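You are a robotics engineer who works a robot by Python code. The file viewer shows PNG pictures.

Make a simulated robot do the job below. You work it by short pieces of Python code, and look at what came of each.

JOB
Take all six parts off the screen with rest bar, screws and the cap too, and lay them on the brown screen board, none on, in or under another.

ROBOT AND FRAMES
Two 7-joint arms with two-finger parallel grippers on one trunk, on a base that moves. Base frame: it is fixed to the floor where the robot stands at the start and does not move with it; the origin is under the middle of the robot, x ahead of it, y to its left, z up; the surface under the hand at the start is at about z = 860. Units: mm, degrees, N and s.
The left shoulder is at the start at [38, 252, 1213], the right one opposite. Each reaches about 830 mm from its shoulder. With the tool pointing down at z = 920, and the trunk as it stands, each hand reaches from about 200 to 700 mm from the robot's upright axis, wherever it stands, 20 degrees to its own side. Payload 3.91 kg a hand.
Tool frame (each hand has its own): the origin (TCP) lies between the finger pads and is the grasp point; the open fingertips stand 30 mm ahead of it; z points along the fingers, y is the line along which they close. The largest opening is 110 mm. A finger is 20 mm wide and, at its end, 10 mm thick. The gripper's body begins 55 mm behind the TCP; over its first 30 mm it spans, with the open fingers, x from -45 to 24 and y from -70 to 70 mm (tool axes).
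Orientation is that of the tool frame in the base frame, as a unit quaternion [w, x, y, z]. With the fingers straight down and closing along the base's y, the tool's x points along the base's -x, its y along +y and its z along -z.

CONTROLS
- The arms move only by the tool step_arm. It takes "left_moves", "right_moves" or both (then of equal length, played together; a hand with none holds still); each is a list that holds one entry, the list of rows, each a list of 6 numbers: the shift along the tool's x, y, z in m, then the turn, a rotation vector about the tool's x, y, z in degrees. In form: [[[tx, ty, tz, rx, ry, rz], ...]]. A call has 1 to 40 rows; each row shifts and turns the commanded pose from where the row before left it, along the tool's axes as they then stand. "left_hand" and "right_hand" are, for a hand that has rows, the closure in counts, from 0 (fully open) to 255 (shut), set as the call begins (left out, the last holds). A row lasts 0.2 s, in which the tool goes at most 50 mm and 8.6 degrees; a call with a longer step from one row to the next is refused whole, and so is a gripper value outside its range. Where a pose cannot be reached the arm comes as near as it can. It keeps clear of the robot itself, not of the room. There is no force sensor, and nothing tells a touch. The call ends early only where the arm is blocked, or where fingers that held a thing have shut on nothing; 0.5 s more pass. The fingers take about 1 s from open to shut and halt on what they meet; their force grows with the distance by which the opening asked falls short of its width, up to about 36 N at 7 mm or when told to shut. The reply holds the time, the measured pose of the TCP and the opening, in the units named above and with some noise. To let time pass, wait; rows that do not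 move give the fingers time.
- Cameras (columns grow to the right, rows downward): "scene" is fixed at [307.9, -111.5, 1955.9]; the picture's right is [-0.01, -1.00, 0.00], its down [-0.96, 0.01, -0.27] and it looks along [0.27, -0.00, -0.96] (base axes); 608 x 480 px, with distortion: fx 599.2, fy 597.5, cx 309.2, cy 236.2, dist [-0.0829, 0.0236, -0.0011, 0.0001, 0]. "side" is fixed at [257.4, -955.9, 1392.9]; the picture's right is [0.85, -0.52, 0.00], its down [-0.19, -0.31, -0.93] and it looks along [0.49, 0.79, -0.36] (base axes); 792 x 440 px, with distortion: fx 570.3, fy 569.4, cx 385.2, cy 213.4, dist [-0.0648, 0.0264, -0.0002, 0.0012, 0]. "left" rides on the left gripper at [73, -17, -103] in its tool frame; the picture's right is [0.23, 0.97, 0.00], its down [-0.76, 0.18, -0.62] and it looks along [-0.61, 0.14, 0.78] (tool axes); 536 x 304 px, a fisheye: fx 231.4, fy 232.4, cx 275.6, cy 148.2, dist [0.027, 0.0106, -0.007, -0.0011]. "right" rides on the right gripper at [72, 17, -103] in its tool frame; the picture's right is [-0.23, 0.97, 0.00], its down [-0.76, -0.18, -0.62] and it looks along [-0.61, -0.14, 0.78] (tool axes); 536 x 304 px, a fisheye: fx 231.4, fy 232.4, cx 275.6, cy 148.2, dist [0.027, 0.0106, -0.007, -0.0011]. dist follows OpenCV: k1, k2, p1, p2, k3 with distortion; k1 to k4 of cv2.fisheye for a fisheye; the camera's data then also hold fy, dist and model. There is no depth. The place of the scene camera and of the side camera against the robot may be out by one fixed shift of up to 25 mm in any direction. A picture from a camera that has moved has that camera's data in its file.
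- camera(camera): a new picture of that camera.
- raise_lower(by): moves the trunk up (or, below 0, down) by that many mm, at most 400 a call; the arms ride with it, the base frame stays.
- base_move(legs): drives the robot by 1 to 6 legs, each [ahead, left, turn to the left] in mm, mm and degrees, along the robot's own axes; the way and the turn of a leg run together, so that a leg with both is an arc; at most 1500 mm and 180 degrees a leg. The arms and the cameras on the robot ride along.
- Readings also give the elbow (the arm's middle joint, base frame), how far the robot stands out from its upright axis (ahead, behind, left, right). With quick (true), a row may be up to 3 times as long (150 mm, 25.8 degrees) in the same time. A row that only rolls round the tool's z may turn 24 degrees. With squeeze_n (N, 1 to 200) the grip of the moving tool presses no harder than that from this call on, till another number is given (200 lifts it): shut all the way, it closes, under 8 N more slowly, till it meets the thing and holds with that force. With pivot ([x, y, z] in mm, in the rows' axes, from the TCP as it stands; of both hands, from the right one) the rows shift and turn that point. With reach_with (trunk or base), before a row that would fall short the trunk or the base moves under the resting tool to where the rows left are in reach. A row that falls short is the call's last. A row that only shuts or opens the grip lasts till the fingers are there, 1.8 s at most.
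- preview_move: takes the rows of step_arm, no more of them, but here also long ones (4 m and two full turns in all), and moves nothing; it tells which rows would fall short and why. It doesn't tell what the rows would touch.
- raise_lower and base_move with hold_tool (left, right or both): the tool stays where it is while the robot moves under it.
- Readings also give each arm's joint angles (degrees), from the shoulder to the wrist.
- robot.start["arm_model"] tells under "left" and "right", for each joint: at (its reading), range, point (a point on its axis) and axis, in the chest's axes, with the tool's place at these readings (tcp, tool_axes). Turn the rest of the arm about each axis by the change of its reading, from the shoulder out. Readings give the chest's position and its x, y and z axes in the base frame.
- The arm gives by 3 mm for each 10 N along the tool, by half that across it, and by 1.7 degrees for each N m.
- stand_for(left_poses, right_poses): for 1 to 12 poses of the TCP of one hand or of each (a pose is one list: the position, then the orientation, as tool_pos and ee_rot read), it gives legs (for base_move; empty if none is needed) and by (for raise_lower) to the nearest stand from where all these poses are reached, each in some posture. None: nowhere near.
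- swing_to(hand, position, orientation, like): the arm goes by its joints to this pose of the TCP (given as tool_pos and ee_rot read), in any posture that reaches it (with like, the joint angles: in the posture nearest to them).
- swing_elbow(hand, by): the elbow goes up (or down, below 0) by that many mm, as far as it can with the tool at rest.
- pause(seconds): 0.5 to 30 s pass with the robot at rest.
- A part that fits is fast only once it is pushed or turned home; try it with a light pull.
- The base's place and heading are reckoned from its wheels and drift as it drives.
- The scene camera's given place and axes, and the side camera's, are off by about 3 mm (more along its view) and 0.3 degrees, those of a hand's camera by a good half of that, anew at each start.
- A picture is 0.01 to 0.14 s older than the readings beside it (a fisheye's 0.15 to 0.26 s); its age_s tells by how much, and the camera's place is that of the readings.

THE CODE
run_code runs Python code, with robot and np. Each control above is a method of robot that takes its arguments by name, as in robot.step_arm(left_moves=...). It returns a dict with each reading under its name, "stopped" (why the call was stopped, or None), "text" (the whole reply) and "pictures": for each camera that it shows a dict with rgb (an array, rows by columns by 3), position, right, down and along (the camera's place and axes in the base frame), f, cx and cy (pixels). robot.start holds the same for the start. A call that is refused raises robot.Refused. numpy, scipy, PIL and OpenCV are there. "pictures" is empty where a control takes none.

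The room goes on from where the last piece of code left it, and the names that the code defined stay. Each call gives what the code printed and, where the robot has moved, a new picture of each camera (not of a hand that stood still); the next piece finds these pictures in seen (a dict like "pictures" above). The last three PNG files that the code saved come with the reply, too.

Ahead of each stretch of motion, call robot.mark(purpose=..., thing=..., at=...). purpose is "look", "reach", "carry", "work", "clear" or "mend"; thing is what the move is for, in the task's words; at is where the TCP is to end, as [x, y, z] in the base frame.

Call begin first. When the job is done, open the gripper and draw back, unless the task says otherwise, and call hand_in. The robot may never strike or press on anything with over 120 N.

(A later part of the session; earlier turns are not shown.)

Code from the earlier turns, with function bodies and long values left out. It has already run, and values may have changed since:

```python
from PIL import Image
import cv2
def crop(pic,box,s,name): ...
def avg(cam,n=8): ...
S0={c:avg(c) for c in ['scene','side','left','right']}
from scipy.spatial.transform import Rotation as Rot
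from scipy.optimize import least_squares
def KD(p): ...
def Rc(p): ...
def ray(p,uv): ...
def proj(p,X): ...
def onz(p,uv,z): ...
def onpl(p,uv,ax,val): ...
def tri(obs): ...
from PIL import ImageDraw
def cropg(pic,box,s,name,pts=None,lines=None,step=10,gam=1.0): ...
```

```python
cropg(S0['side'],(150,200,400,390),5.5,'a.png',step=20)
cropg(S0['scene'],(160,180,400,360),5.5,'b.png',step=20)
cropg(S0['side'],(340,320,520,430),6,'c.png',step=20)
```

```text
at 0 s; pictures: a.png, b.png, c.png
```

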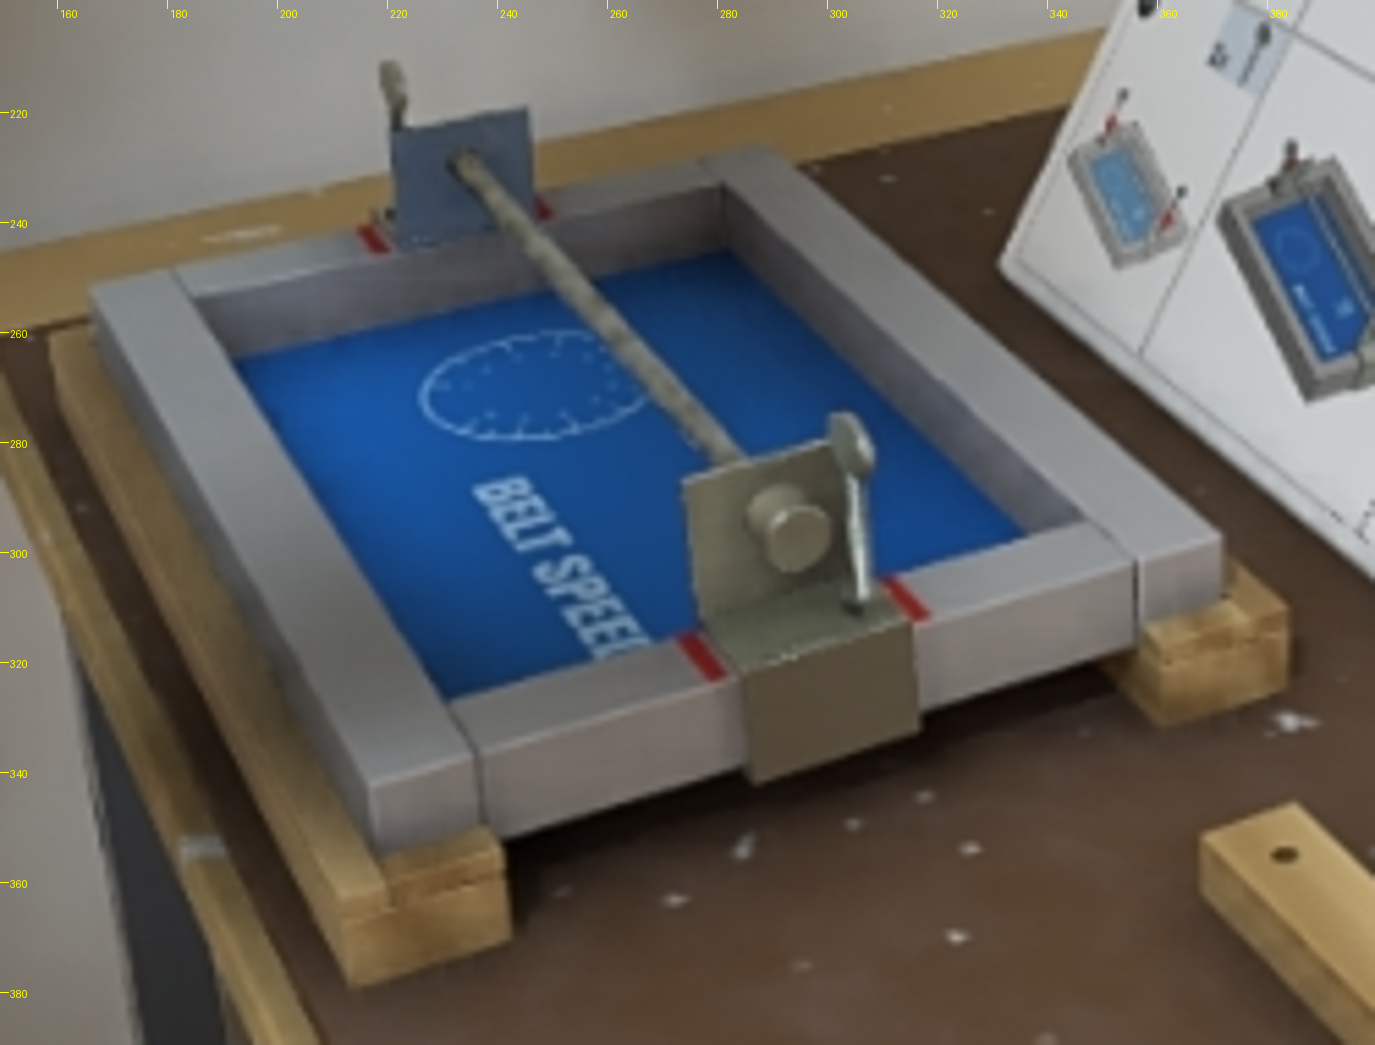

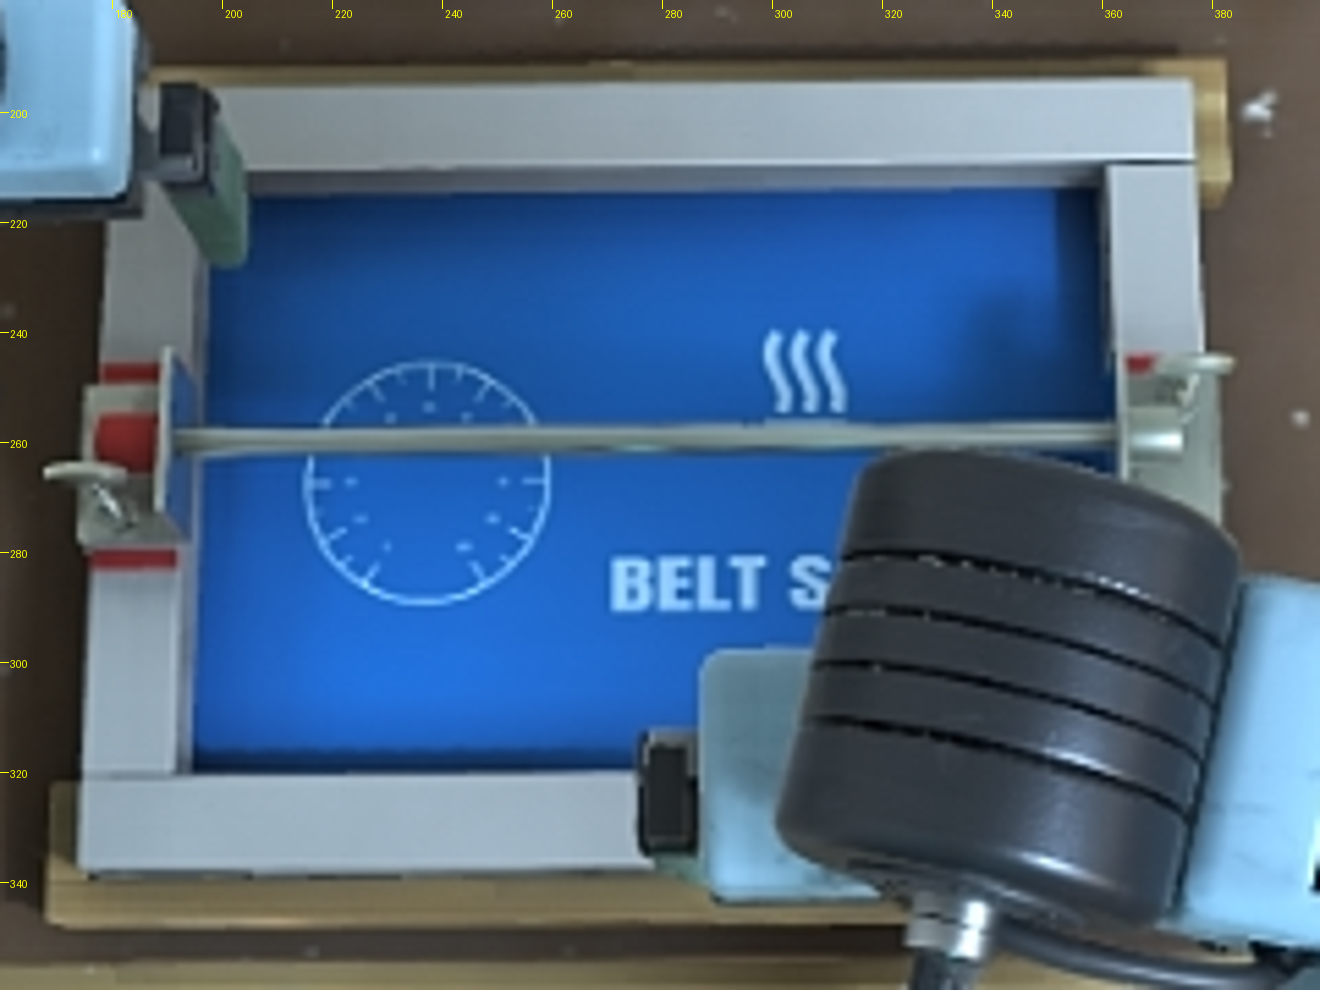

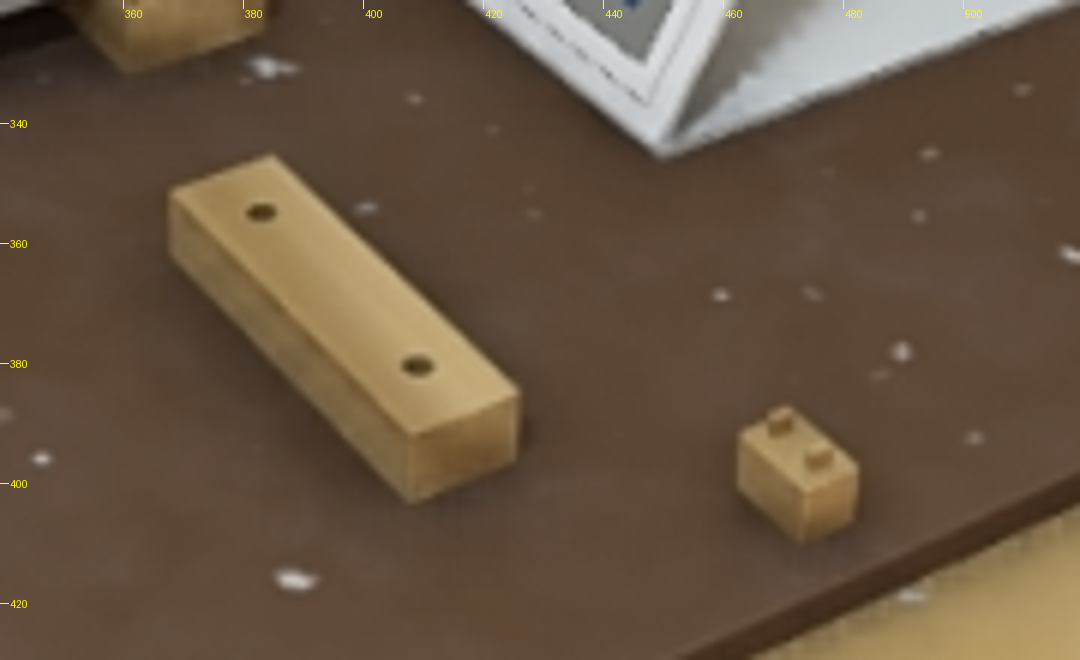

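```python
def U(box,s): return lambda x,y:(box[0]+x/s-.5,box[1]+y/s-.5)
sd=U((150,200),5.5);sd2=U((340,320),6);sc=U((160,180),5.5);sc2=U((340,160),6);rr=U((120,10),4);ll=U((10,0),4)
L={
'oNL':{'side':sd(90,289),'scene':sc(78,869),'right':rr(1217,70)},
'oNR':{'side':sd(371,787),'right':rr(429,194)},
'oFR':{'side':sd(1221,535),'scene':sc(1191,78),'right':rr(574,631),'left':ll(254,319)},
'oFL':{'side':sd(768,143),'left':ll(1032,452)},
'iNL':{'side':sd(193,299),'scene':sc(175,773),'right':rr(1160,138)},
'iNR':{'side':sd(447,702),'right':rr(511,240)},
'iFR':{'side':sd(1088,520),'scene':sc(1107,163),'right':rr(612,582),'left':ll(290,261)},
'iFL':{'side':sd(722,183),'left':ll(971,366)},
'rNR':{'side':sd(702,656),'right':rr(520,383)},
'rNL':{'side':sd(373,239),'right':rr(1183,272),'scene':sc(133,558),'left':ll(1100,21)},
'sR':{'side':sd(852,445),'scene':sc(1192,365),'right':rr(526,536),'left':ll(138,109)},
'sL':{'side':sd(393,86),'scene':sc(85,472),'right':rr(1247,352),'left':ll(1108,96)},
'h1':{'side':sd2(261,212),'scene':sc2(568,371),'right':rr(381,569),'left':ll(140,195)},
'h2':{'side':sd2(417,365),'scene':sc2(791,368)},
'f1':{'side':sd(970,849),'scene':sc2(338,575),'right':rr(466,444)},
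'f2':{'side':sd(957,937),'scene':sc2(452,639),'right':rr(397,427)},
'f3':{'side':sd2(41,458),'scene':sc2(676,631)},
'f4':{'side':sd2(295,579),'scene':sc2(874,538)},
'f5':{'side':sd2(366,207),'scene':sc2(511,273),'left':ll(190,251),'right':rr(426,592)},
}
for k,o in L.items(): print(k,*tri([(S0[c],uv) for c,uv in o.items()]))
cams=['scene','side','left','right']
def adj(p,dp,dr):
    q=dict(p);R=Rot.from_rotvec(np.radians(dr)).as_matrix()
    q['position']=np.array(p['position'])+dp
    for k in ['right','down','along']: q[k]=R@np.array(p[k])
    return q
keys=list(L)
X0=np.array([tri([(S0[c],uv) for c,uv in L[k].items()])[0] for k in keys])
def unpack(x):
    sh=x[:3];C={}
    for i,c in enumerate(cams):
        v=x[3+6*i:9+6*i];C[c]=adj(S0[c],v[:3]+(sh if i<2 else 0),v[3:])
    return C,x[27:].reshape(-1,3)
def res(x):
    C,X=unpack(x);r=[x[:3]/15]
    for i in range(4):
        v=x[3+6*i:9+6*i];r+=[v[:3]/(3 if i<2 else 1.7),v[3:]/(.3 if i<2 else .2)]
    for k,Xk in zip(keys,X):
        for c,uv in L[k].items(): r.append((proj(C[c],Xk)[0]-uv)/.4)
    return np.concatenate(r)
sol=least_squares(res,np.r_[np.zeros(27),X0.ravel()],loss='soft_l1')
C0,XL=unpack(sol.x);print(sol.x[:3],'\n',sol.x[3:27].reshape(4,6),sol.cost)
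cov=np.sqrt(np.diag(np.linalg.inv(sol.jac.T@sol.jac)))[27:].reshape(-1,3)
for k,X,c in zip(keys,XL,cov): print(k,X,c,[np.round(np.linalg.norm(proj(C0[c],X)[0]-uv),1) for c,uv in L[k].items()])
```

```text
oNL [421.04 122.1  924.47] [5.8, 2.5, 7.7]
oNR [ 420.51 -229.71  918.21] [5.9, 5.9]
oFR [ 680.26 -234.55  922.09] [6.6, 4.5, 3.7, 5.3]
oFL [681.97 123.63 923.93] [6.0, 6.0]
iNL [450.56  91.84 925.61] [5.9, 1.9, 7.3]
iNR [ 450.23 -200.81  919.41] [5.7, 5.7]
iFR [ 650.6  -205.24  921.64] [6.8, 4.6, 3.5, 5.6]
iFL [651.59  94.83 923.92] [6.4, 6.4]
rNR [ 519.01 -216.54  921.34] [5.5, 5.5]
rNL [522.71 109.5  923.91] [7.8, 4.1, 4.6, 7.8]
sR [ 567.71 -224.25  978.7 ] [7.3, 5.0, 4.2, 6.8]
sL [537.83 113.34 980.83] [8.5, 4.4, 4.0, 8.5]
h1 [ 635.75 -345.19  888.77] [6.8, 4.4, 4.0, 4.8]
h2 [ 630.42 -418.    889.69] [3.4, 3.4]
f1 [ 573.74 -273.18  869.89] [5.7, 3.6, 6.1]
f2 [ 553.14 -307.78  869.58] [5.9, 3.5, 6.5]
f3 [ 551.02 -380.41  870.32] [3.4, 3.4]
f4 [ 580.12 -445.4   869.84] [3.5, 3.5]
f5 [ 674.34 -333.63  869.22] [6.6, 4.2, 4.4, 3.8]
[13.04  2.42  2.02] 
 [[ 0.15  0.32 -0.1   0.15  0.23 -0.36]
 [ 0.24 -0.23  0.18 -0.12  0.13 -0.13]
 [-1.45  1.03  0.52  0.03 -0.12  0.09]
 [ 1.19 -1.08 -0.55 -0.06 -0.04 -0.04]] 7.688397700207256
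oNL [430.84 126.42 920.12] [2.04 2.2  3.24] [np.float64(0.2), np.float64(0.2), np.float64(0.3)]
oNR [ 427.85 -231.63  919.1 ] [2.06 2.24 2.52] [np.float64(0.1), np.float64(0.1)]
oFR [ 686.99 -235.68  920.49] [2.58 2.31 2.64] [np.float64(0.1), np.float64(0.0), np.float64(0.1), np.float64(0.0)]
oFL [691.2  125.06 919.65] [2.9  2.17 3.32] [np.float64(0.2), np.float64(0.1)]
iNL [460.57  95.98 921.  ] [2.06 2.07 3.13] [np.float64(0.1), np.float64(0.1), np.float64(0.2)]
iNR [ 457.72 -202.88  919.76] [2.06 2.16 2.55] [np.float64(0.1), np.float64(0.2)]
iFR [ 657.32 -206.13  920.09] [2.47 2.22 2.61] [np.float64(0.1), np.float64(0.3), np.float64(0.3), np.float64(0.1)]
iFL [659.9   95.3  920.57] [2.66 2.02 3.18] [np.float64(0.1), np.float64(0.1)]
rNR [ 526.75 -218.94  920.94] [2.15 2.22 2.56] [np.float64(0.1), np.float64(0.1)]
rNL [529.83 111.4  921.71] [2.12 1.98 3.09] [np.float64(0.1), np.float64(0.2), np.float64(0.1), np.float64(0.0)]
sR [ 573.92 -224.72  977.98] [2.19 2.2  2.23] [np.float64(0.1), np.float64(0.5), np.float64(0.1), np.float64(0.4)]
sL [545.66 115.62 977.8 ] [2.11 1.94 2.8 ] [np.float64(0.5), np.float64(0.1), np.float64(0.1), np.float64(0.2)]
h1 [ 641.48 -345.92  888.27] [2.51 2.66 2.76] [np.float64(0.1), np.float64(0.0), np.float64(0.0), np.float64(0.1)]
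h2 [ 641.12 -416.2   888.19] [2.64 2.91 2.91] [np.float64(0.0), np.float64(0.0)]
f1 [ 581.98 -273.09  868.22] [2.33 2.41 2.86] [np.float64(0.1), np.float64(0.1), np.float64(0.0)]
f2 [ 560.99 -307.65  868.27] [2.29 2.51 2.83] [np.float64(0.1), np.float64(0.0), np.float64(0.2)]
f3 [ 561.9  -377.88  868.51] [2.37 2.74 2.94] [np.float64(0.0), np.float64(0.0)]
f4 [ 590.68 -443.27  868.23] [2.53 2.97 3.04] [np.float64(0.0), np.float64(0.0)]
f5 [ 680.34 -334.53  868.4 ] [2.66 2.65 2.93] [np.float64(0.1), np.float64(0.1), np.float64(0.3), np.float64(0.1)]
at 0 s; pictures: none, as the robot has not moved
```

```python
s3=U((260,260),12); a3=U((160,230),14); b3=U((345,225),14); l3=U((230,0),12); r3=U((200,70),10); s4=U((200,195),14)
T=lambda **o: tri([(C0[c],uv) for c,uv in o.items()])
print('R upright top near',T(side=s3(172,330),right=r3(572,480)))
print('R upright top far',T(left=ll(194,121),right=r3(642,712)))
print('R flange outer near',T(side=s3(300,748),right=r3(415,412)))
print('R flange outer far',T(side=s3(668,635),right=r3(487,630)))
print('R web bottom near',onpl(C0['side'],s3(330,993),1,-238),onpl(C0['side'],s3(688,872),1,-238))
print('R head end',T(side=s3(422,455),scene=b3(418,478),right=r3(505,578)))
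print('frame bottom',onpl(C0['side'],sd(374,853),1,-231.6))
print('L upright top near',T(side=s4(298,400),scene=a3(405,600),left=l3(468,120)))
print('L upright top far',T(side=s4(643,340),scene=a3(428,185),left=l3(352,645)))
print('L flange outer near',T(scene=a3(197,672),left=l3(815,150),side=s4(243,605)))
print('L flange outer far',T(scene=a3(215,282),left=l3(690,603)))
print('bar L',T(side=s4(482,483),scene=a3(440,425),left=l3(400,350)))
for n,p in dict(capOuterFar=l3(622,492),capInnerFar=l3(435,450),capInnerNear=l3(478,270),capOuterMid=l3(655,390)).items(): print(n,onz(C0['left'],p,955))
for n,p in dict(capOuter=a3(242,425),capFar=a3(320,352),capNear=a3(350,502),headFar=b3(350,403),headNear=b3(350,548),barF=a3(700,392),barN=a3(700,457)).items(): print(n,onz(C0['scene'],p,955))
print('screw L ends',onz(C0['left'],l3(540,255),978),onz(C0['left'],l3(835,325),978),onz(C0['scene'],a3(108,502),978),onz(C0['scene'],a3(325,503),978))
print('screw R ends',onz(C0['right'],r3(443,752),978),onz(C0['right'],r3(585,715),978),onz(C0['scene'],b3(345,297),978),onz(C0['scene'],b3(555,292),978))
print('screw R top,bottom head,base',[onpl(C0['side'],s3(*p),1,-224.7) for p in [(530,185),(545,320),(548,600)]])
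print('board',[onz(C0['scene'],p,868) for p in [(148,78),(498,76),(129,354),(524,300)]])
print('table',[onz(C0['scene'],p,860) for p in [(104,30),(541,27),(74,360),(582,345)]])
print('sign',[onz(C0['scene'],p,868) for p in [(218,169),(435,168)]],T(scene=(198,21),side=(391,122)),T(scene=(459,19.5),side=(535,172)))
print('block',[onz(C0['scene'],sc2(*p),888) for p in [(503,323),(851,320),(857,414),(507,418),(937,168),(1013,215)]])
print('rails',[onz(C0['scene'],sc(*p),896) for p in [(50,783),(46,922),(1226,60),(1230,185)]])
cropg(S0['scene'],(265,35,345,105),14,'a.png')
cropg(S0['side'],(330,115,540,345),5,'b.png')
cropg(S0['scene'],(325,35,455,110),10,'c.png')
```

```text
R upright top near (array([ 530.9 , -202.33,  967.39]), [0.9, 0.9])
R upright top far (array([ 582.14, -203.82,  966.97]), [0.9, 0.9])
R flange outer near (array([ 532.  , -237.45,  923.99]), [0.4, 0.4])
R flange outer far (array([ 583.17, -238.51,  925.06]), [0.4, 0.4])
R web bottom near [ 532.81 -238.    886.67] [ 584.01 -238.    887.69]
R head end (array([ 556.48, -223.38,  952.12]), [0.1, 0.6, 0.6])
frame bottom [ 426.39 -231.6   898.7 ]
L upright top near (array([536.02,  93.73, 969.91]), [0.8, 1.1, 0.2])
L upright top far (array([587.44,  93.54, 968.5 ]), [0.4, 0.5, 0.6])
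L flange outer near (array([534.87, 129.02, 925.86]), [0.7, 0.3, 0.5])
L flange outer far (array([587.22, 129.19, 923.33]), [0.2, 0.2])
bar L (array([561.25,  92.91, 952.34]), [0.2, 1.0, 0.8])
capOuterFar [570.23 116.48 955.  ]
capInnerFar [570.23  97.66 955.  ]
capInnerNear [551.7   97.77 955.  ]
capOuterMid [559.4  117.11 955.  ]
capOuter [560.61 117.84 955.  ]
capFar [569.73 108.49 955.  ]
capNear [550.62 104.08 955.  ]
headFar [ 566.   -214.83  955.  ]
headNear [ 547.65 -214.01  955.  ]
barF [563.79  61.16 955.  ]
barN [555.55  60.96 955.  ]
screw L ends [545.94 102.64 978.  ] [545.76 129.36 978.  ] [545.86 128.53 978.  ] [545.28 102.22 978.  ]
screw R ends [ 573.64 -238.61  978.  ] [ 571.55 -210.95  978.  ] [ 573.6  -212.39  978.  ] [ 573.71 -237.82  978.  ]
screw R top,bottom head,base [array([ 573.19, -224.7 ,  987.52]), array([ 574.11, -224.7 ,  967.63]), array([ 572.07, -224.7 ,  926.43])]
board [array([968.51, 214.33, 868.  ]), array([ 959.22, -508.14,  868.  ]), array([407.18, 218.55, 868.  ]), array([ 491.88, -507.11,  868.  ])]
table [array([1093.81,  320.11,  860.  ]), array([1083.17, -619.22,  860.  ]), array([397.68, 322.61, 860.  ]), array([ 406.36, -610.15,  860.  ])]
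sign [array([762.82,  63.91, 868.  ]), array([ 756.7 , -360.39,  868.  ])] (array([ 912.21,   61.23, 1133.47]), [0.5, 0.5]) (array([ 908.64, -359.72, 1133.28]), [0.7, 0.7])
block [array([ 657.65, -326.68,  888.  ]), array([ 656.59, -436.77,  888.  ]), array([ 625.78, -435.69,  888.  ]), array([ 626.64, -325.76,  888.  ]), array([ 706.9 , -469.49,  888.  ]), array([ 690.64, -492.31,  888.  ])]
rails [array([461.11, 141.72, 896.  ]), array([416.3 , 141.34, 896.  ]), array([ 701.9 , -250.98,  896.  ]), array([ 656.95, -249.99,  896.  ])]
at 0 s; pictures: a.png, b.png, c.png
```

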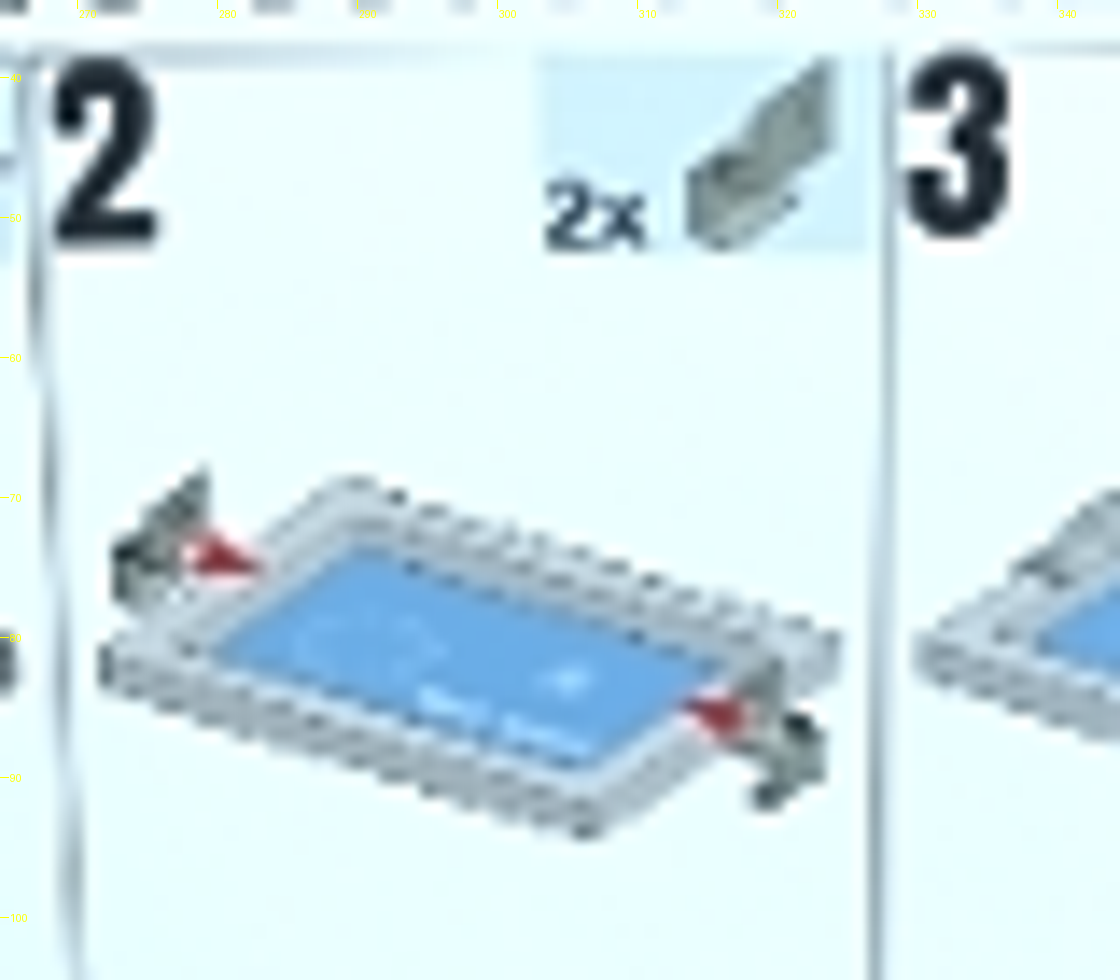

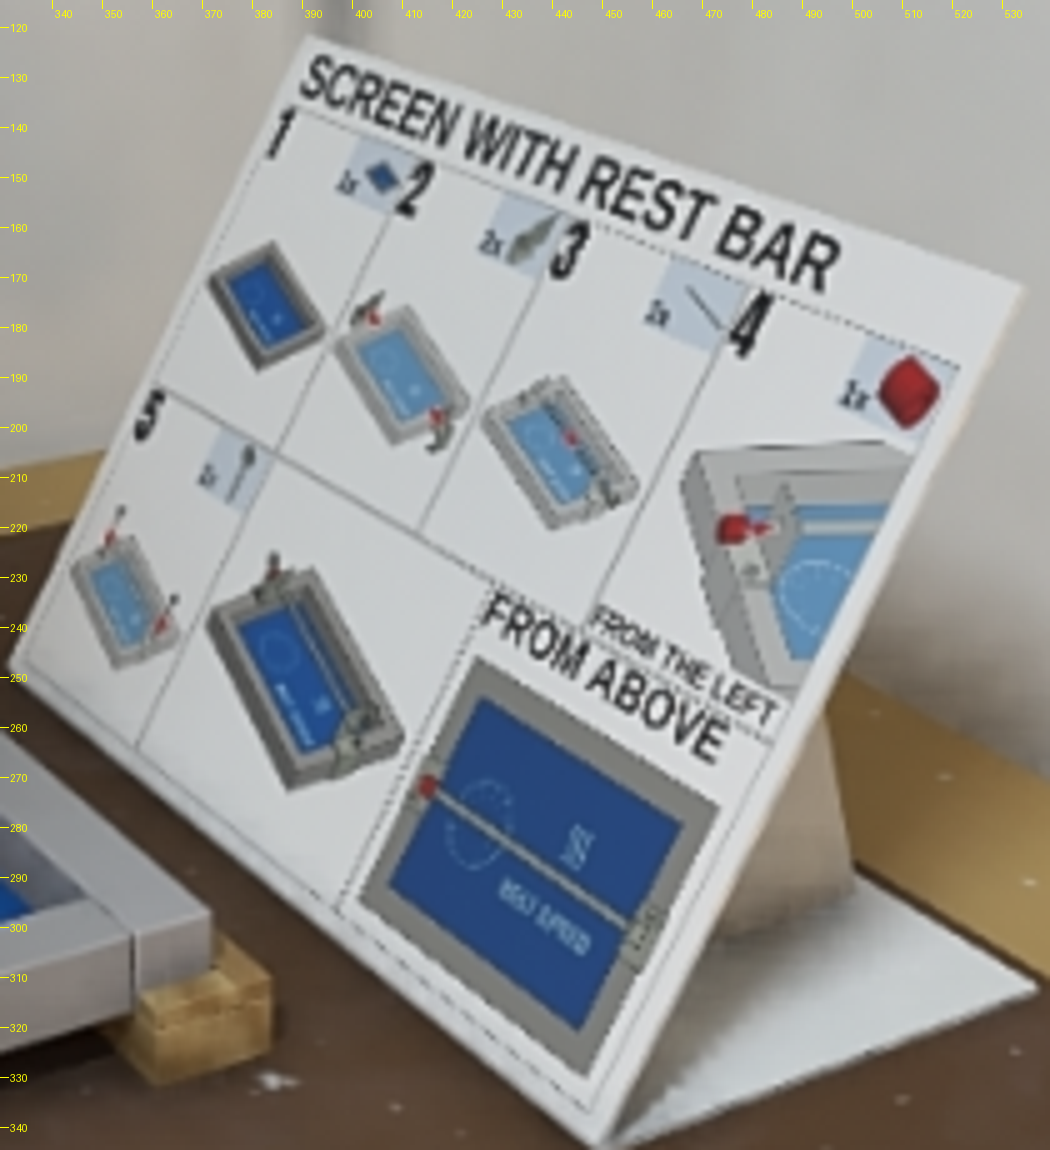

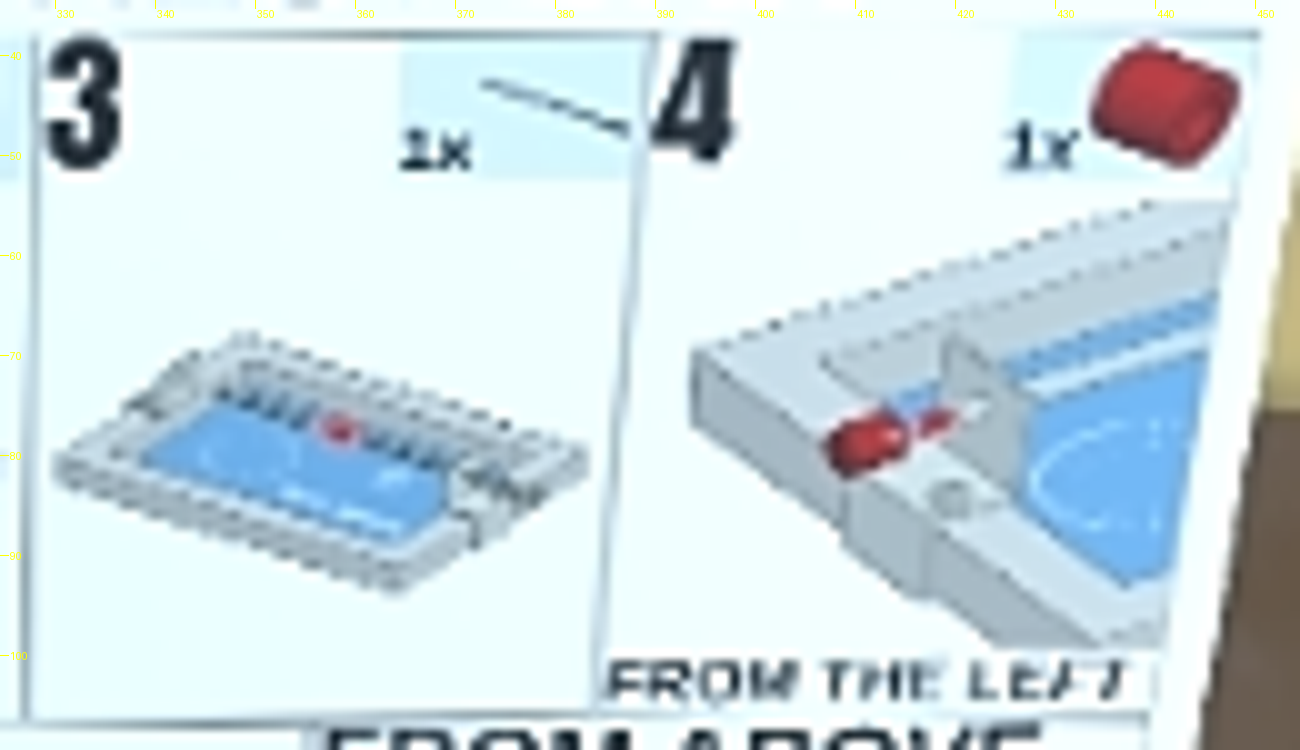

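```python
cropg(S0['scene'],(0,0,608,480),2,'a.png',step=50,gam=.8)
cropg(S0['right'],(0,0,536,304),2.5,'b.png',step=50,gam=.8)
cropg(S0['side'],(130,10,290,180),7,'c.png',step=20,gam=.7)
st=robot.start
def Rq(q): return Rot.from_quat([q[1],q[2],q[3],q[0]])
RD=Rot.from_matrix(np.diag([-1.,1,-1]))
def Ryaw(a): return Rot.from_euler('z',a,degrees=True)*RD
def rows_from(poses,p0,R0):
    out=[]
    for p,R in poses:
        p=np.array(p,float)
        out.append(list(R0.inv().apply(p-p0)/1000)+list((R0.inv()*R).as_rotvec(degrees=True))); p0,R0=p,R
    return [[float(v) for v in r] for r in out]
def yawpath(p0,a0,p1,a1,n): return [(np.array(p0)+(np.array(p1)-np.array(p0))*t,Ryaw(a0+(a1-a0)*t)) for t in np.linspace(0,1,n+1)[1:]]
pl=np.array(st['left_tool_pos']);pr=np.array(st['right_tool_pos'])
sL=np.array([545.7,115.6,1000]);sR=np.array([573.8,-224.7,1000])
for a0 in (90,-90):
    r=robot.preview_move(left_moves=[rows_from(yawpath(pl,0,sL,a0,4)+yawpath(sL,a0,sL,a0+400,20),pl,Rq(st['left_ee_rot']))]);print('L',a0,r['text'])
for a0 in (-90,-270):
    r=robot.preview_move(right_moves=[rows_from(yawpath(pr,0,sR,a0,4)+yawpath(sR,a0,sR,a0+400,20),pr,Rq(st['right_ee_rot']))]);print('R',a0,r['text'])
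print(r.keys())
```

```text
L 90 left hand would fall short: row 16, 17, 18, 19, 20, 21, 22, 23, 24 (row 16: joint 3, 7 at its end (1 is at the shoulder); short by 1.0 mm and 18.0 degrees; another posture of the arm reaches the last pose; with reach_with the robot looks for a place from which the rows are in reach)
L -90 left hand would fall short: row 3, 4, 5, 6, 24 (row 3: joint 7 at its end (1 is at the shoulder); short by 33.0 mm and 22.0 degrees; another posture of the arm reaches the last pose; with reach_with the robot looks for a place from which the rows are in reach)
R -90 right hand would fall short: row 11, 12, 13, 14, 15, 16, 17, 18, 19 (row 11: joint 7 at its end (1 is at the shoulder); short by 0.0 mm and 14.0 degrees; another posture of the arm reaches the last pose; with reach_with the robot looks for a place from which the rows are in reach)
R -270 right hand would fall short: row 20, 21, 22, 23, 24 (row 20: joint 7 at its end (1 is at the shoulder); short by 1.0 mm and 14.0 degrees; another posture of the arm reaches the last pose; with reach_with the robot looks for a place from which the rows are in reach)
dict_keys(['stopped', 'text', 'right hand would fall short', 'pictures'])
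at 0 s; pictures: scene, side, a.png, b.png, c.png
```

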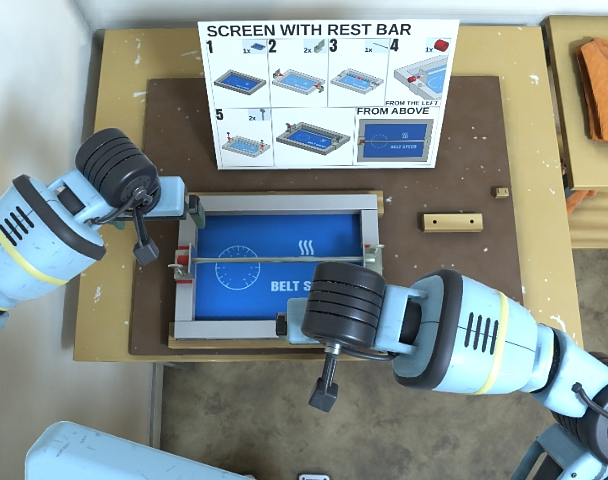

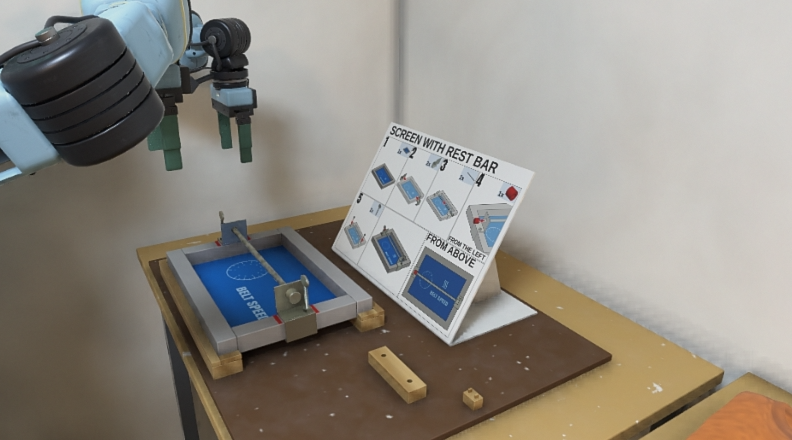

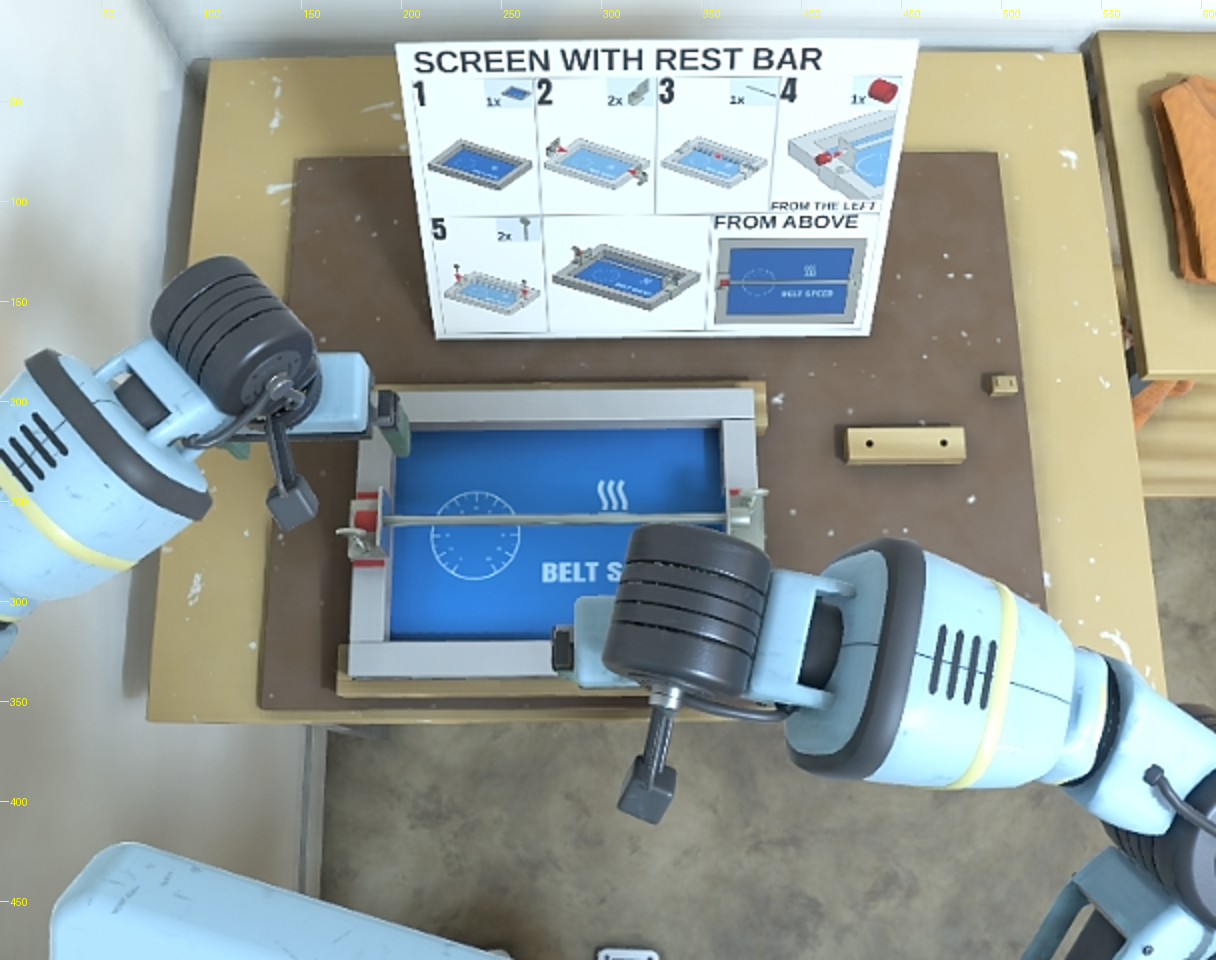

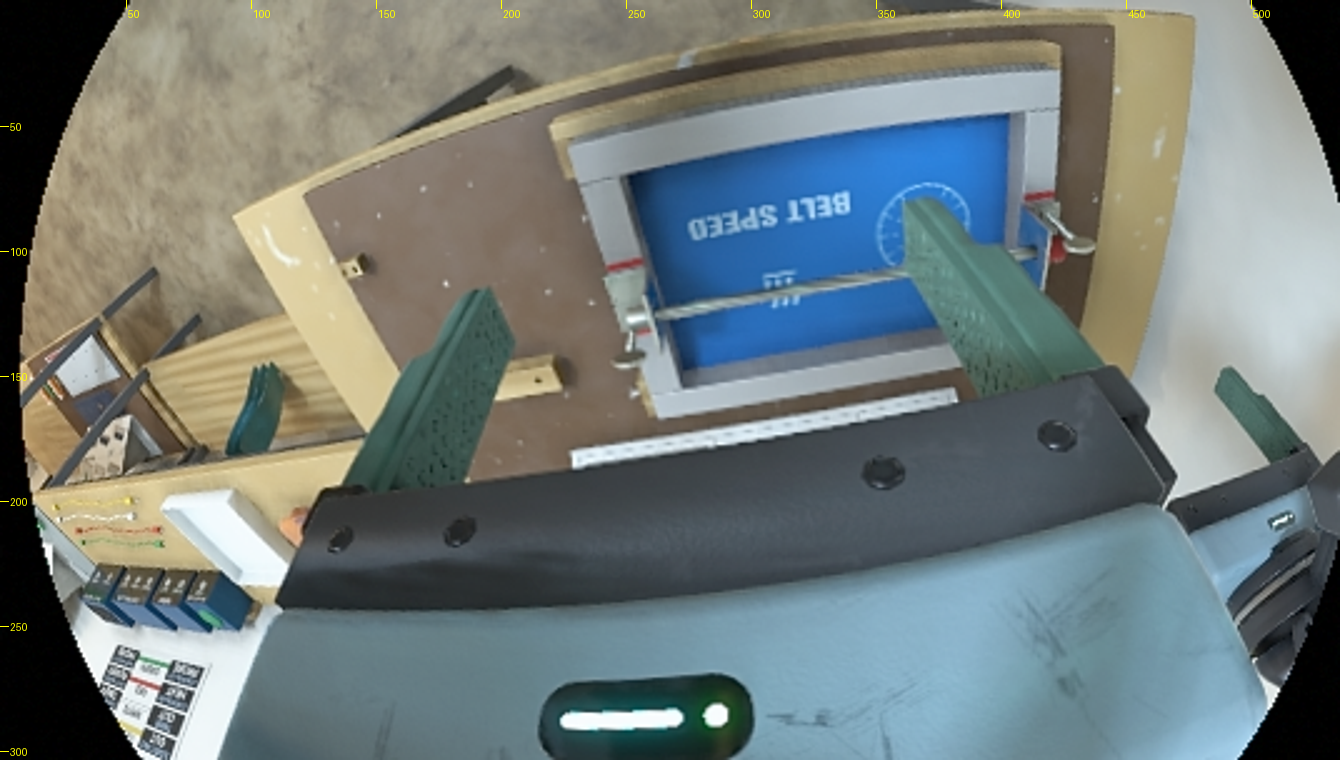

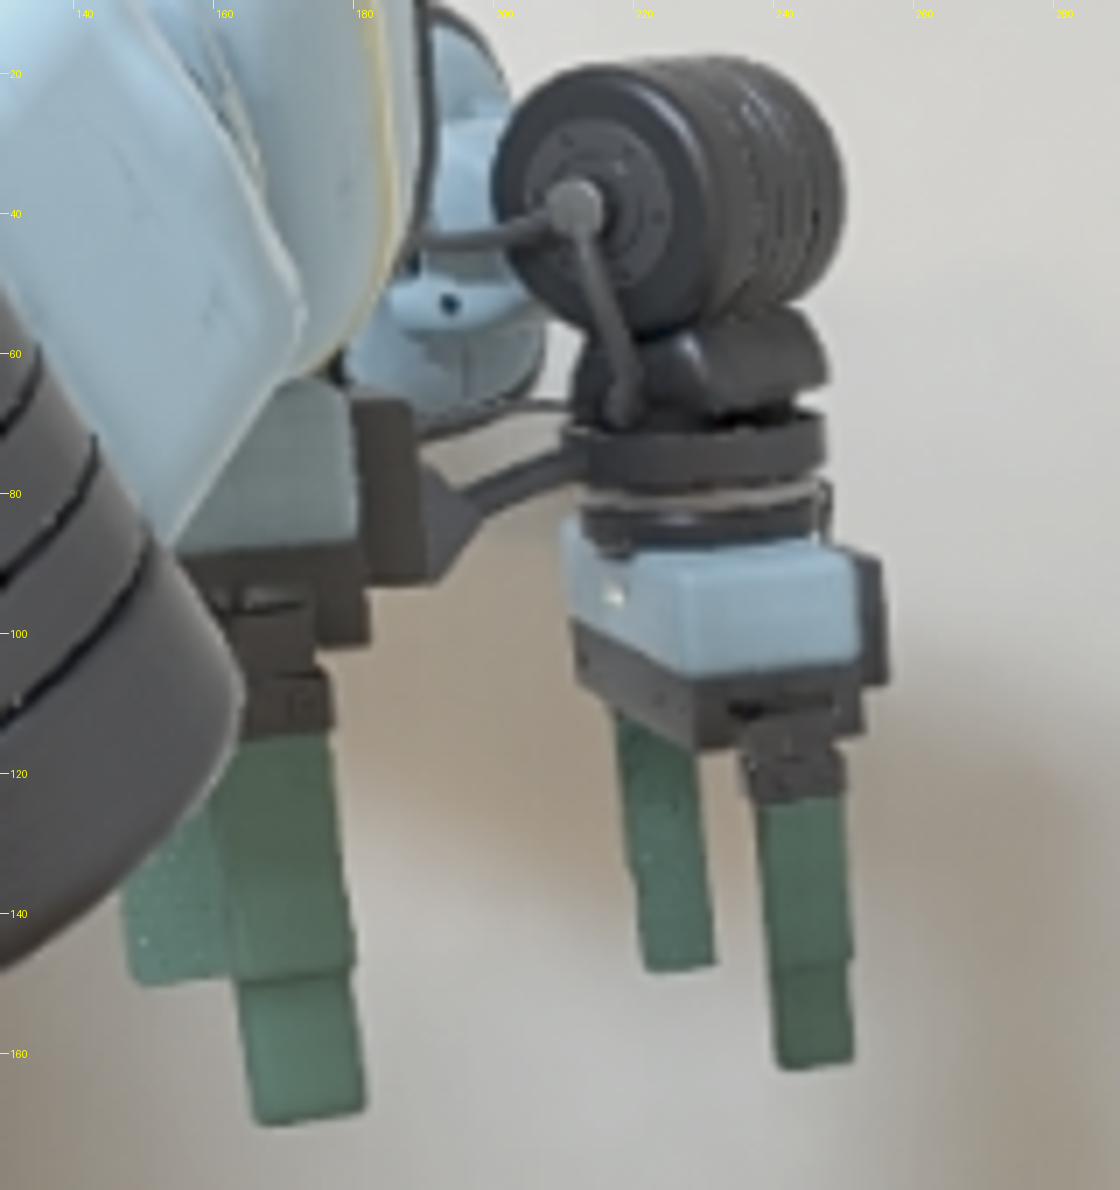

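```python
print('wall floor',onz(C0['scene'],(163,370),0),onz(C0['scene'],(160,445),0), onz(C0['scene'],(152,370),80),onz(C0['scene'],(152,370),100))
# wall corner: vertical line seen by both
o1,d1=ray(C0['side'],(398,60)); 
for uv in [(72,2),(92,32)]:
    o2,d2=ray(C0['scene'],uv); t=np.linalg.solve(np.c_[d1[:2],-d2[:2]],(o2-o1)[:2]); print('corner',o2+t[1]*d2)
s5=U((130,10),7)
for nm,p,dy,px in [('L right finger outer',pl,-65,(816,1066)),('L left finger inner',pl,55,(680,969)),('R right finger outer',pr,-65,(311,1119)),('R left inner',pr,55,(182,981))]:
    X=p+[0,dy,-30]; print(nm,X,onpl(C0['side'],s5(*px),1,X[1]))
AM=st['arm_model']
def fk(h,q,rd):
    m=AM[h];pts=np.array(m['point'],float);ax=np.array(m['axis'],float);R=np.eye(3);t=np.zeros(3);out=[]
    for i in range(7):
        out.append(R@pts[i]+t)
        Ri=Rot.from_rotvec(ax[i]/np.linalg.norm(ax[i])*np.radians(q[i]-m['at'][i])).as_matrix()
        t=R@(pts[i]-Ri@pts[i])+t;R=R@Ri
    Cx=np.array(rd['chest axes']).T;c=np.array(rd['chest position'])
    return Cx@(R@np.array(m['tcp'])+t)+c,Rot.from_matrix(Cx@R@np.array(m['tool_axes']).T),np.array(out)@Cx.T+c
def ik(h,p,R,q0,rd):
    rg=np.array(AM[h]['range'],float);q0=np.clip(q0,rg[:,0]+.01,rg[:,1]-.01)
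    def f(q):
        a,b,_=fk(h,q,rd);return np.r_[a-p,5*(b*R.inv()).as_rotvec(degrees=True),.03*(q-q0)]
    s=least_squares(f,q0,bounds=(rg[:,0],rg[:,1]));return s.x,np.linalg.norm(s.fun[:6]),fk(h,s.x,rd)[2][3]
for h in ['left','right']: print(fk(h,st[h+'_joint angles'],st)[::2])
q=np.array(st['left_joint angles'])
for p,a in [(sL,90),([470,180,905],90),([561,107,975],90),([650,180,900],90),([561,180,945],90)]:
    q,e,el=ik('left',np.array(p),Ryaw(a),q,st);print(p,a,q,round(e,1),el)
q=np.array(st['right_joint angles'])
for p,a in [(sR,-90),(sR,-180),(sR,-270),([553,-560,975],-270),([430,-365,900],-270)]:
    q,e,el=ik('right',np.array(p),Ryaw(a),q,st);print(p,a,q,round(e,1),el)
```

```text
wall floor [423.34 365.56   0.  ] [190.12 366.94   0.  ] [419.48 380.55  80.  ] [418.44 375.34 100.  ]
corner [1132.73  376.65  906.93]
corner [1127.16  368.04  806.71]
L right finger outer [ 586.9   47.8 1099. ] [ 584.81   47.8  1099.16]
L left finger inner [ 586.9  167.8 1099. ] [ 584.64  167.8  1098.88]
R right finger outer [ 410.2 -203.5 1178.6] [ 408.  -203.5 1178.5]
R left inner [ 410.2  -83.5 1178.6] [ 407.49  -83.5  1178.1 ]
(array([ 586.3 ,  112.48, 1130.42]), array([[  38.36,  181.5 , 1213.15],
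       [  38.36,  251.5 , 1213.15],
       [ 131.54,  279.85, 1235.11],
       [ 357.66,  317.37, 1286.26],
       [ 445.23,  265.68, 1301.23],
       [ 586.19,  112.65, 1320.43],
       [ 586.15,  112.53, 1265.37]]))
(array([ 409.62, -139.89, 1208.83]), array([[  38.36, -182.5 , 1213.15],
       [  38.36, -252.5 , 1213.15],
       [ 114.57, -310.04, 1242.27],
       [ 307.21, -420.05, 1319.59],
       [ 357.82, -336.81, 1352.48],
       [ 409.74, -139.87, 1398.84],
       [ 409.74, -139.88, 1343.74]]))
[ 545.7  115.6 1000. ] 90 [ 112.74   22.97 -102.     81.01  -83.7    80.91  -32.96] 0.0 [ 355.47  354.37 1235.32]
[470, 180, 905] 90 [ 106.04   37.24 -108.36  101.13  -95.17   71.33  -25.06] 0.0 [ 320.14  430.22 1195.95]
[561, 107, 975] 90 [ 109.39   19.8  -101.61   75.02  -85.49   79.8   -35.36] 0.0 [ 361.43  336.64 1217.08]
[650, 180, 900] 90 [  99.46   10.15 -101.01   35.41  -84.5    76.25  -64.62] 0.1 [ 366.93  281.2  1160.26]
[561, 180, 945] 90 [ 106.7    29.16 -102.38   78.64  -88.24   77.27  -40.63] 0.0 [ 343.08  388.08 1201.83]
[ 573.8 -224.7 1000. ] -90 [109.86  33.85 -97.81  77.58 -86.76  83.98 -46.56] 0.0 [ 331.26 -413.25 1220.44]
[ 573.8 -224.7 1000. ] -180 [110.95  33.71 -99.64  77.59 -85.59  82.99  43.37] 0.0 [ 331.43 -412.66 1225.12]
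[ 573.8 -224.7 1000. ] -270 [ 112.45   33.46 -102.15   77.58  -83.97   81.63  133.25] 0.0 [ 331.67 -411.6  1231.52]
[553, -560, 975] -270 [ 108.33   55.37 -102.38   52.14  -82.37   80.94   86.12] 0.0 [ 251.62 -509.77 1209.31]
[430, -365, 900] -270 [ 102.58   65.79 -105.44  107.87  -98.45   71.64  133.73] 0.0 [ 199.82 -544.24 1190.85]
at 0 s; pictures: none, as the robot has not moved
```

```python
for dx,dy in [(0,-180),(0,-230),(-20,-230),(0,-270)]:
    rd=dict(st);rd['chest position']=np.array(st['chest position'])+[dx,dy,0];print('---',dx,dy)
    q=np.array(st['left_joint angles'])
    for p,a in [(pl,0),(sL,90),([480,180,905],90),([561,107,975],90),([630,180,900],90),([561,180,945],90)]:
        q,e,el=ik('left',np.array(p),Ryaw(a),q,rd);print(p,a,q,round(e,1),el)
    q=np.array(st['right_joint angles'])
    for p,a in [(sR,-90),(sR,-180),(sR,-270),([556,-214,975],-270),([553,-560,975],-270),([430,-365,900],-270)]:
        q,e,el=ik('right',np.array(p),Ryaw(a),q,rd);print(p,a,q,round(e,1),el)
```

```text
--- 0 -180
[ 586.9  112.8 1129. ] 0 [ 121.61   37.38  -95.59   69.53  -80.62   96.64 -147.85] 0.0 [ 313.22  249.83 1278.64]
[ 545.7  115.6 1000. ] 90 [ 112.44   45.4  -101.33   85.82  -86.02   82.39  -50.18] 0.0 [ 292.52  287.83 1228.66]
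[480, 180, 905] 90 [ 104.74   58.54 -106.43   96.86  -93.91   71.45  -50.83] 0.0 [ 235.86  340.36 1194.72]
[561, 107, 975] 90 [ 109.79   41.95 -101.92   80.93  -86.71   79.92  -51.48] 0.0 [ 305.49  272.15 1217.08]
[630, 180, 900] 90 [  99.8    31.55 -100.54   45.21  -84.37   74.93  -76.47] 0.0 [ 333.83  220.53 1167.05]
[561, 180, 945] 90 [ 106.06   47.77 -101.45   76.64  -88.09   77.5   -61.24] 0.0 [ 283.51  298.16 1200.53]
[ 573.8 -224.7 1000. ] -90 [109.86   9.09 -98.64  63.97 -84.35  83.52 -35.61] 0.0 [ 371.62 -455.87 1221.61]
[ 573.8 -224.7 1000. ] -180 [ 111.6     8.78 -101.86   63.97  -81.45   81.66   54.15] 0.0 [ 371.41 -454.33 1230.07]
[ 573.8 -224.7 1000. ] -270 [ 114.2     8.11 -106.74   63.95  -76.99   78.84  143.6 ] 0.0 [ 370.72 -451.08 1242.75]
[556, -214, 975] -270 [ 112.69    8.2  -107.94   68.15  -78.66   76.03  147.77] 0.0 [ 371.38 -451.76 1233.34]
[553, -560, 975] -270 [ 115.87   49.91 -111.9    78.96  -81.59   75.83  116.99] 0.0 [ 273.12 -669.25 1235.86]
[430, -365, 900] -270 [ 108.17   40.11 -112.71  110.15  -97.65   68.91  161.37] 0.0 [ 310.79 -625.84 1204.15]
--- 0 -230
[ 586.9  112.8 1129. ] 0 [ 121.83   41.39  -96.09   67.35  -81.46   97.18 -154.07] 0.0 [ 300.25  219.17 1276.2 ]
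[ 545.7  115.6 1000. ] 90 [ 112.51   50.03 -101.52   83.83  -86.01   82.64  -56.78] 0.0 [ 274.27  257.68 1227.34]
[480, 180, 905] 90 [ 104.64   62.7  -106.31   93.13  -92.52   71.16  -58.96] 0.0 [ 215.84  304.03 1195.5 ]
[561, 107, 975] 90 [ 109.99   46.5  -102.34   79.13  -86.35   79.89  -57.86] 0.0 [ 288.72  242.72 1217.09]
[630, 180, 900] 90 [ 99.07  32.69 -99.96  37.99 -82.87  75.37 -84.98] 0.1 [ 330.3   176.4  1164.03]
[561, 180, 945] 90 [ 105.64   50.98 -101.02   72.51  -87.38   77.65  -68.64] 0.0 [ 270.38  261.53 1199.4 ]
[ 573.8 -224.7 1000. ] -90 [109.61   0.52 -99.03  55.4  -83.21  83.72 -35.65] 0.0 [ 371.42 -455.93 1219.96]
[ 573.8 -224.7 1000. ] -180 [ 111.29    0.19 -102.46   55.39  -79.83   81.9    54.07] 0.0 [ 371.03 -454.36 1227.93]
[ 573.8 -224.7 1000. ] -270 [ 113.76   -0.48 -107.57   55.37  -74.71   79.21  143.45] 0.0 [ 370.02 -451.16 1239.64]
[556, -214, 975] -270 [ 112.29   -0.37 -108.77   59.7   -76.17   76.32  147.63] 0.0 [ 370.7  -452.01 1230.57]
[553, -560, 975] -270 [ 117.25   45.49 -113.87   81.99  -80.64   74.28  123.8 ] 0.0 [ 289.68 -700.68 1243.45]
[430, -365, 900] -270 [ 109.47   31.55 -114.14  107.55  -95.74   67.45  166.81] 0.0 [ 336.54 -633.38 1210.49]
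--- -20 -230
[ 586.9  112.8 1129. ] 0 [ 121.25   37.36  -96.39   59.55  -81.64   97.14 -157.89] 0.0 [ 293.74  199.79 1276.51]
[ 545.7  115.6 1000. ] 90 [ 112.27   46.75 -101.72   77.71  -85.08   82.56  -59.69] 0.0 [ 267.43  243.76 1227.29]
[480, 180, 905] 90 [ 104.56   59.58 -106.12   88.03  -90.97   71.2   -61.17] 0.0 [ 210.94  293.89 1194.51]
[561, 107, 975] 90 [ 109.64   43.09 -102.35   72.61  -85.26   79.98  -61.06] 0.0 [ 281.43  227.47 1216.01]
[630, 180, 900] 90 [ 97.14  20.42 -98.16  12.97 -80.65  77.69 -97.74] 0.9 [ 334.43  109.79 1150.38]
[561, 180, 945] 90 [ 104.89   47.18 -100.11   65.54  -86.64   78.21  -71.82] 0.0 [ 265.66  245.52 1196.08]
[ 573.8 -224.7 1000. ] -90 [108.98  -3.12 -99.09  45.97 -82.62  84.36 -41.38] 0.0 [ 349.12 -434.84 1216.22]
[ 573.8 -224.7 1000. ] -180 [ 110.23   -3.37 -102.15   45.94  -79.51   83.02   48.39] 0.0 [ 348.85 -433.69 1221.82]
[ 573.8 -224.7 1000. ] -270 [ 111.96   -3.83 -106.46   45.92  -75.09   81.13  137.95] 0.0 [ 348.24 -431.64 1229.63]
[556, -214, 975] -270 [ 110.59   -3.07 -107.59   51.38  -76.38   78.12  142.56] 0.0 [ 349.23 -436.19 1221.21]
[553, -560, 975] -270 [ 115.26   42.62 -111.77   75.71  -80.19   75.45  120.77] 0.0 [ 281.26 -687.41 1237.14]
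[430, -365, 900] -270 [ 108.59   30.63 -112.78  103.08  -94.43   68.11  163.13] 0.0 [ 318.97 -628.36 1206.59]
--- 0 -270
[ 586.9  112.8 1129. ] 0 [ 121.99   43.89  -96.56   64.34  -82.17   97.57 -159.63] 0.0 [ 291.51  190.76 1274.47]
[ 545.7  115.6 1000. ] 90 [ 112.6    53.09 -101.77   81.16  -85.82   82.78  -62.5 ] 0.0 [ 261.36  229.95 1226.46]
[480, 180, 905] 90 [ 104.58   65.25 -106.31   89.11  -91.04   70.92  -65.78] 0.0 [ 203.11  271.67 1195.97]
[561, 107, 975] 90 [ 110.14   49.5  -102.76   76.59  -85.84   79.85  -63.46] 0.0 [ 276.78  215.55 1217.04]
[630, 180, 900] 90 [ 98.04  31.21 -99.12  27.45 -81.2   76.25 -94.16] 0.1 [ 333.33  128.64 1158.57]
[561, 180, 945] 90 [ 105.09   52.76 -100.45   67.9   -86.69   77.89  -75.07] 0.0 [ 262.75  228.58 1197.81]
[ 573.8 -224.7 1000. ] -90 [109.1   -7.42 -99.28  45.77 -82.31  84.24 -37.32] 0.0 [ 364.62 -450.22 1216.7 ]
[ 573.8 -224.7 1000. ] -180 [ 110.44   -7.69 -102.47   45.74  -78.96   82.81   52.43] 0.0 [ 364.22 -448.98 1222.67]
[ 573.8 -224.7 1000. ] -270 [ 112.32   -8.19 -107.     45.72  -74.17   80.78  141.93] 0.0 [ 363.35 -446.73 1231.03]
[556, -214, 975] -270 [ 110.87   -7.82 -108.18   50.53  -75.43   77.84  146.27] 0.0 [ 364.25 -449.03 1222.22]
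[553, -560, 975] -270 [ 117.14   41.64 -113.56   83.33  -80.61   73.89  128.89] 0.0 [ 303.63 -723.17 1245.43]
[430, -365, 900] -270 [ 109.38   24.97 -113.79  104.48  -94.42   67.29  170.07] 0.0 [ 351.88 -638.18 1210.63]
at 0 s; pictures: none, as the robot has not moved
```

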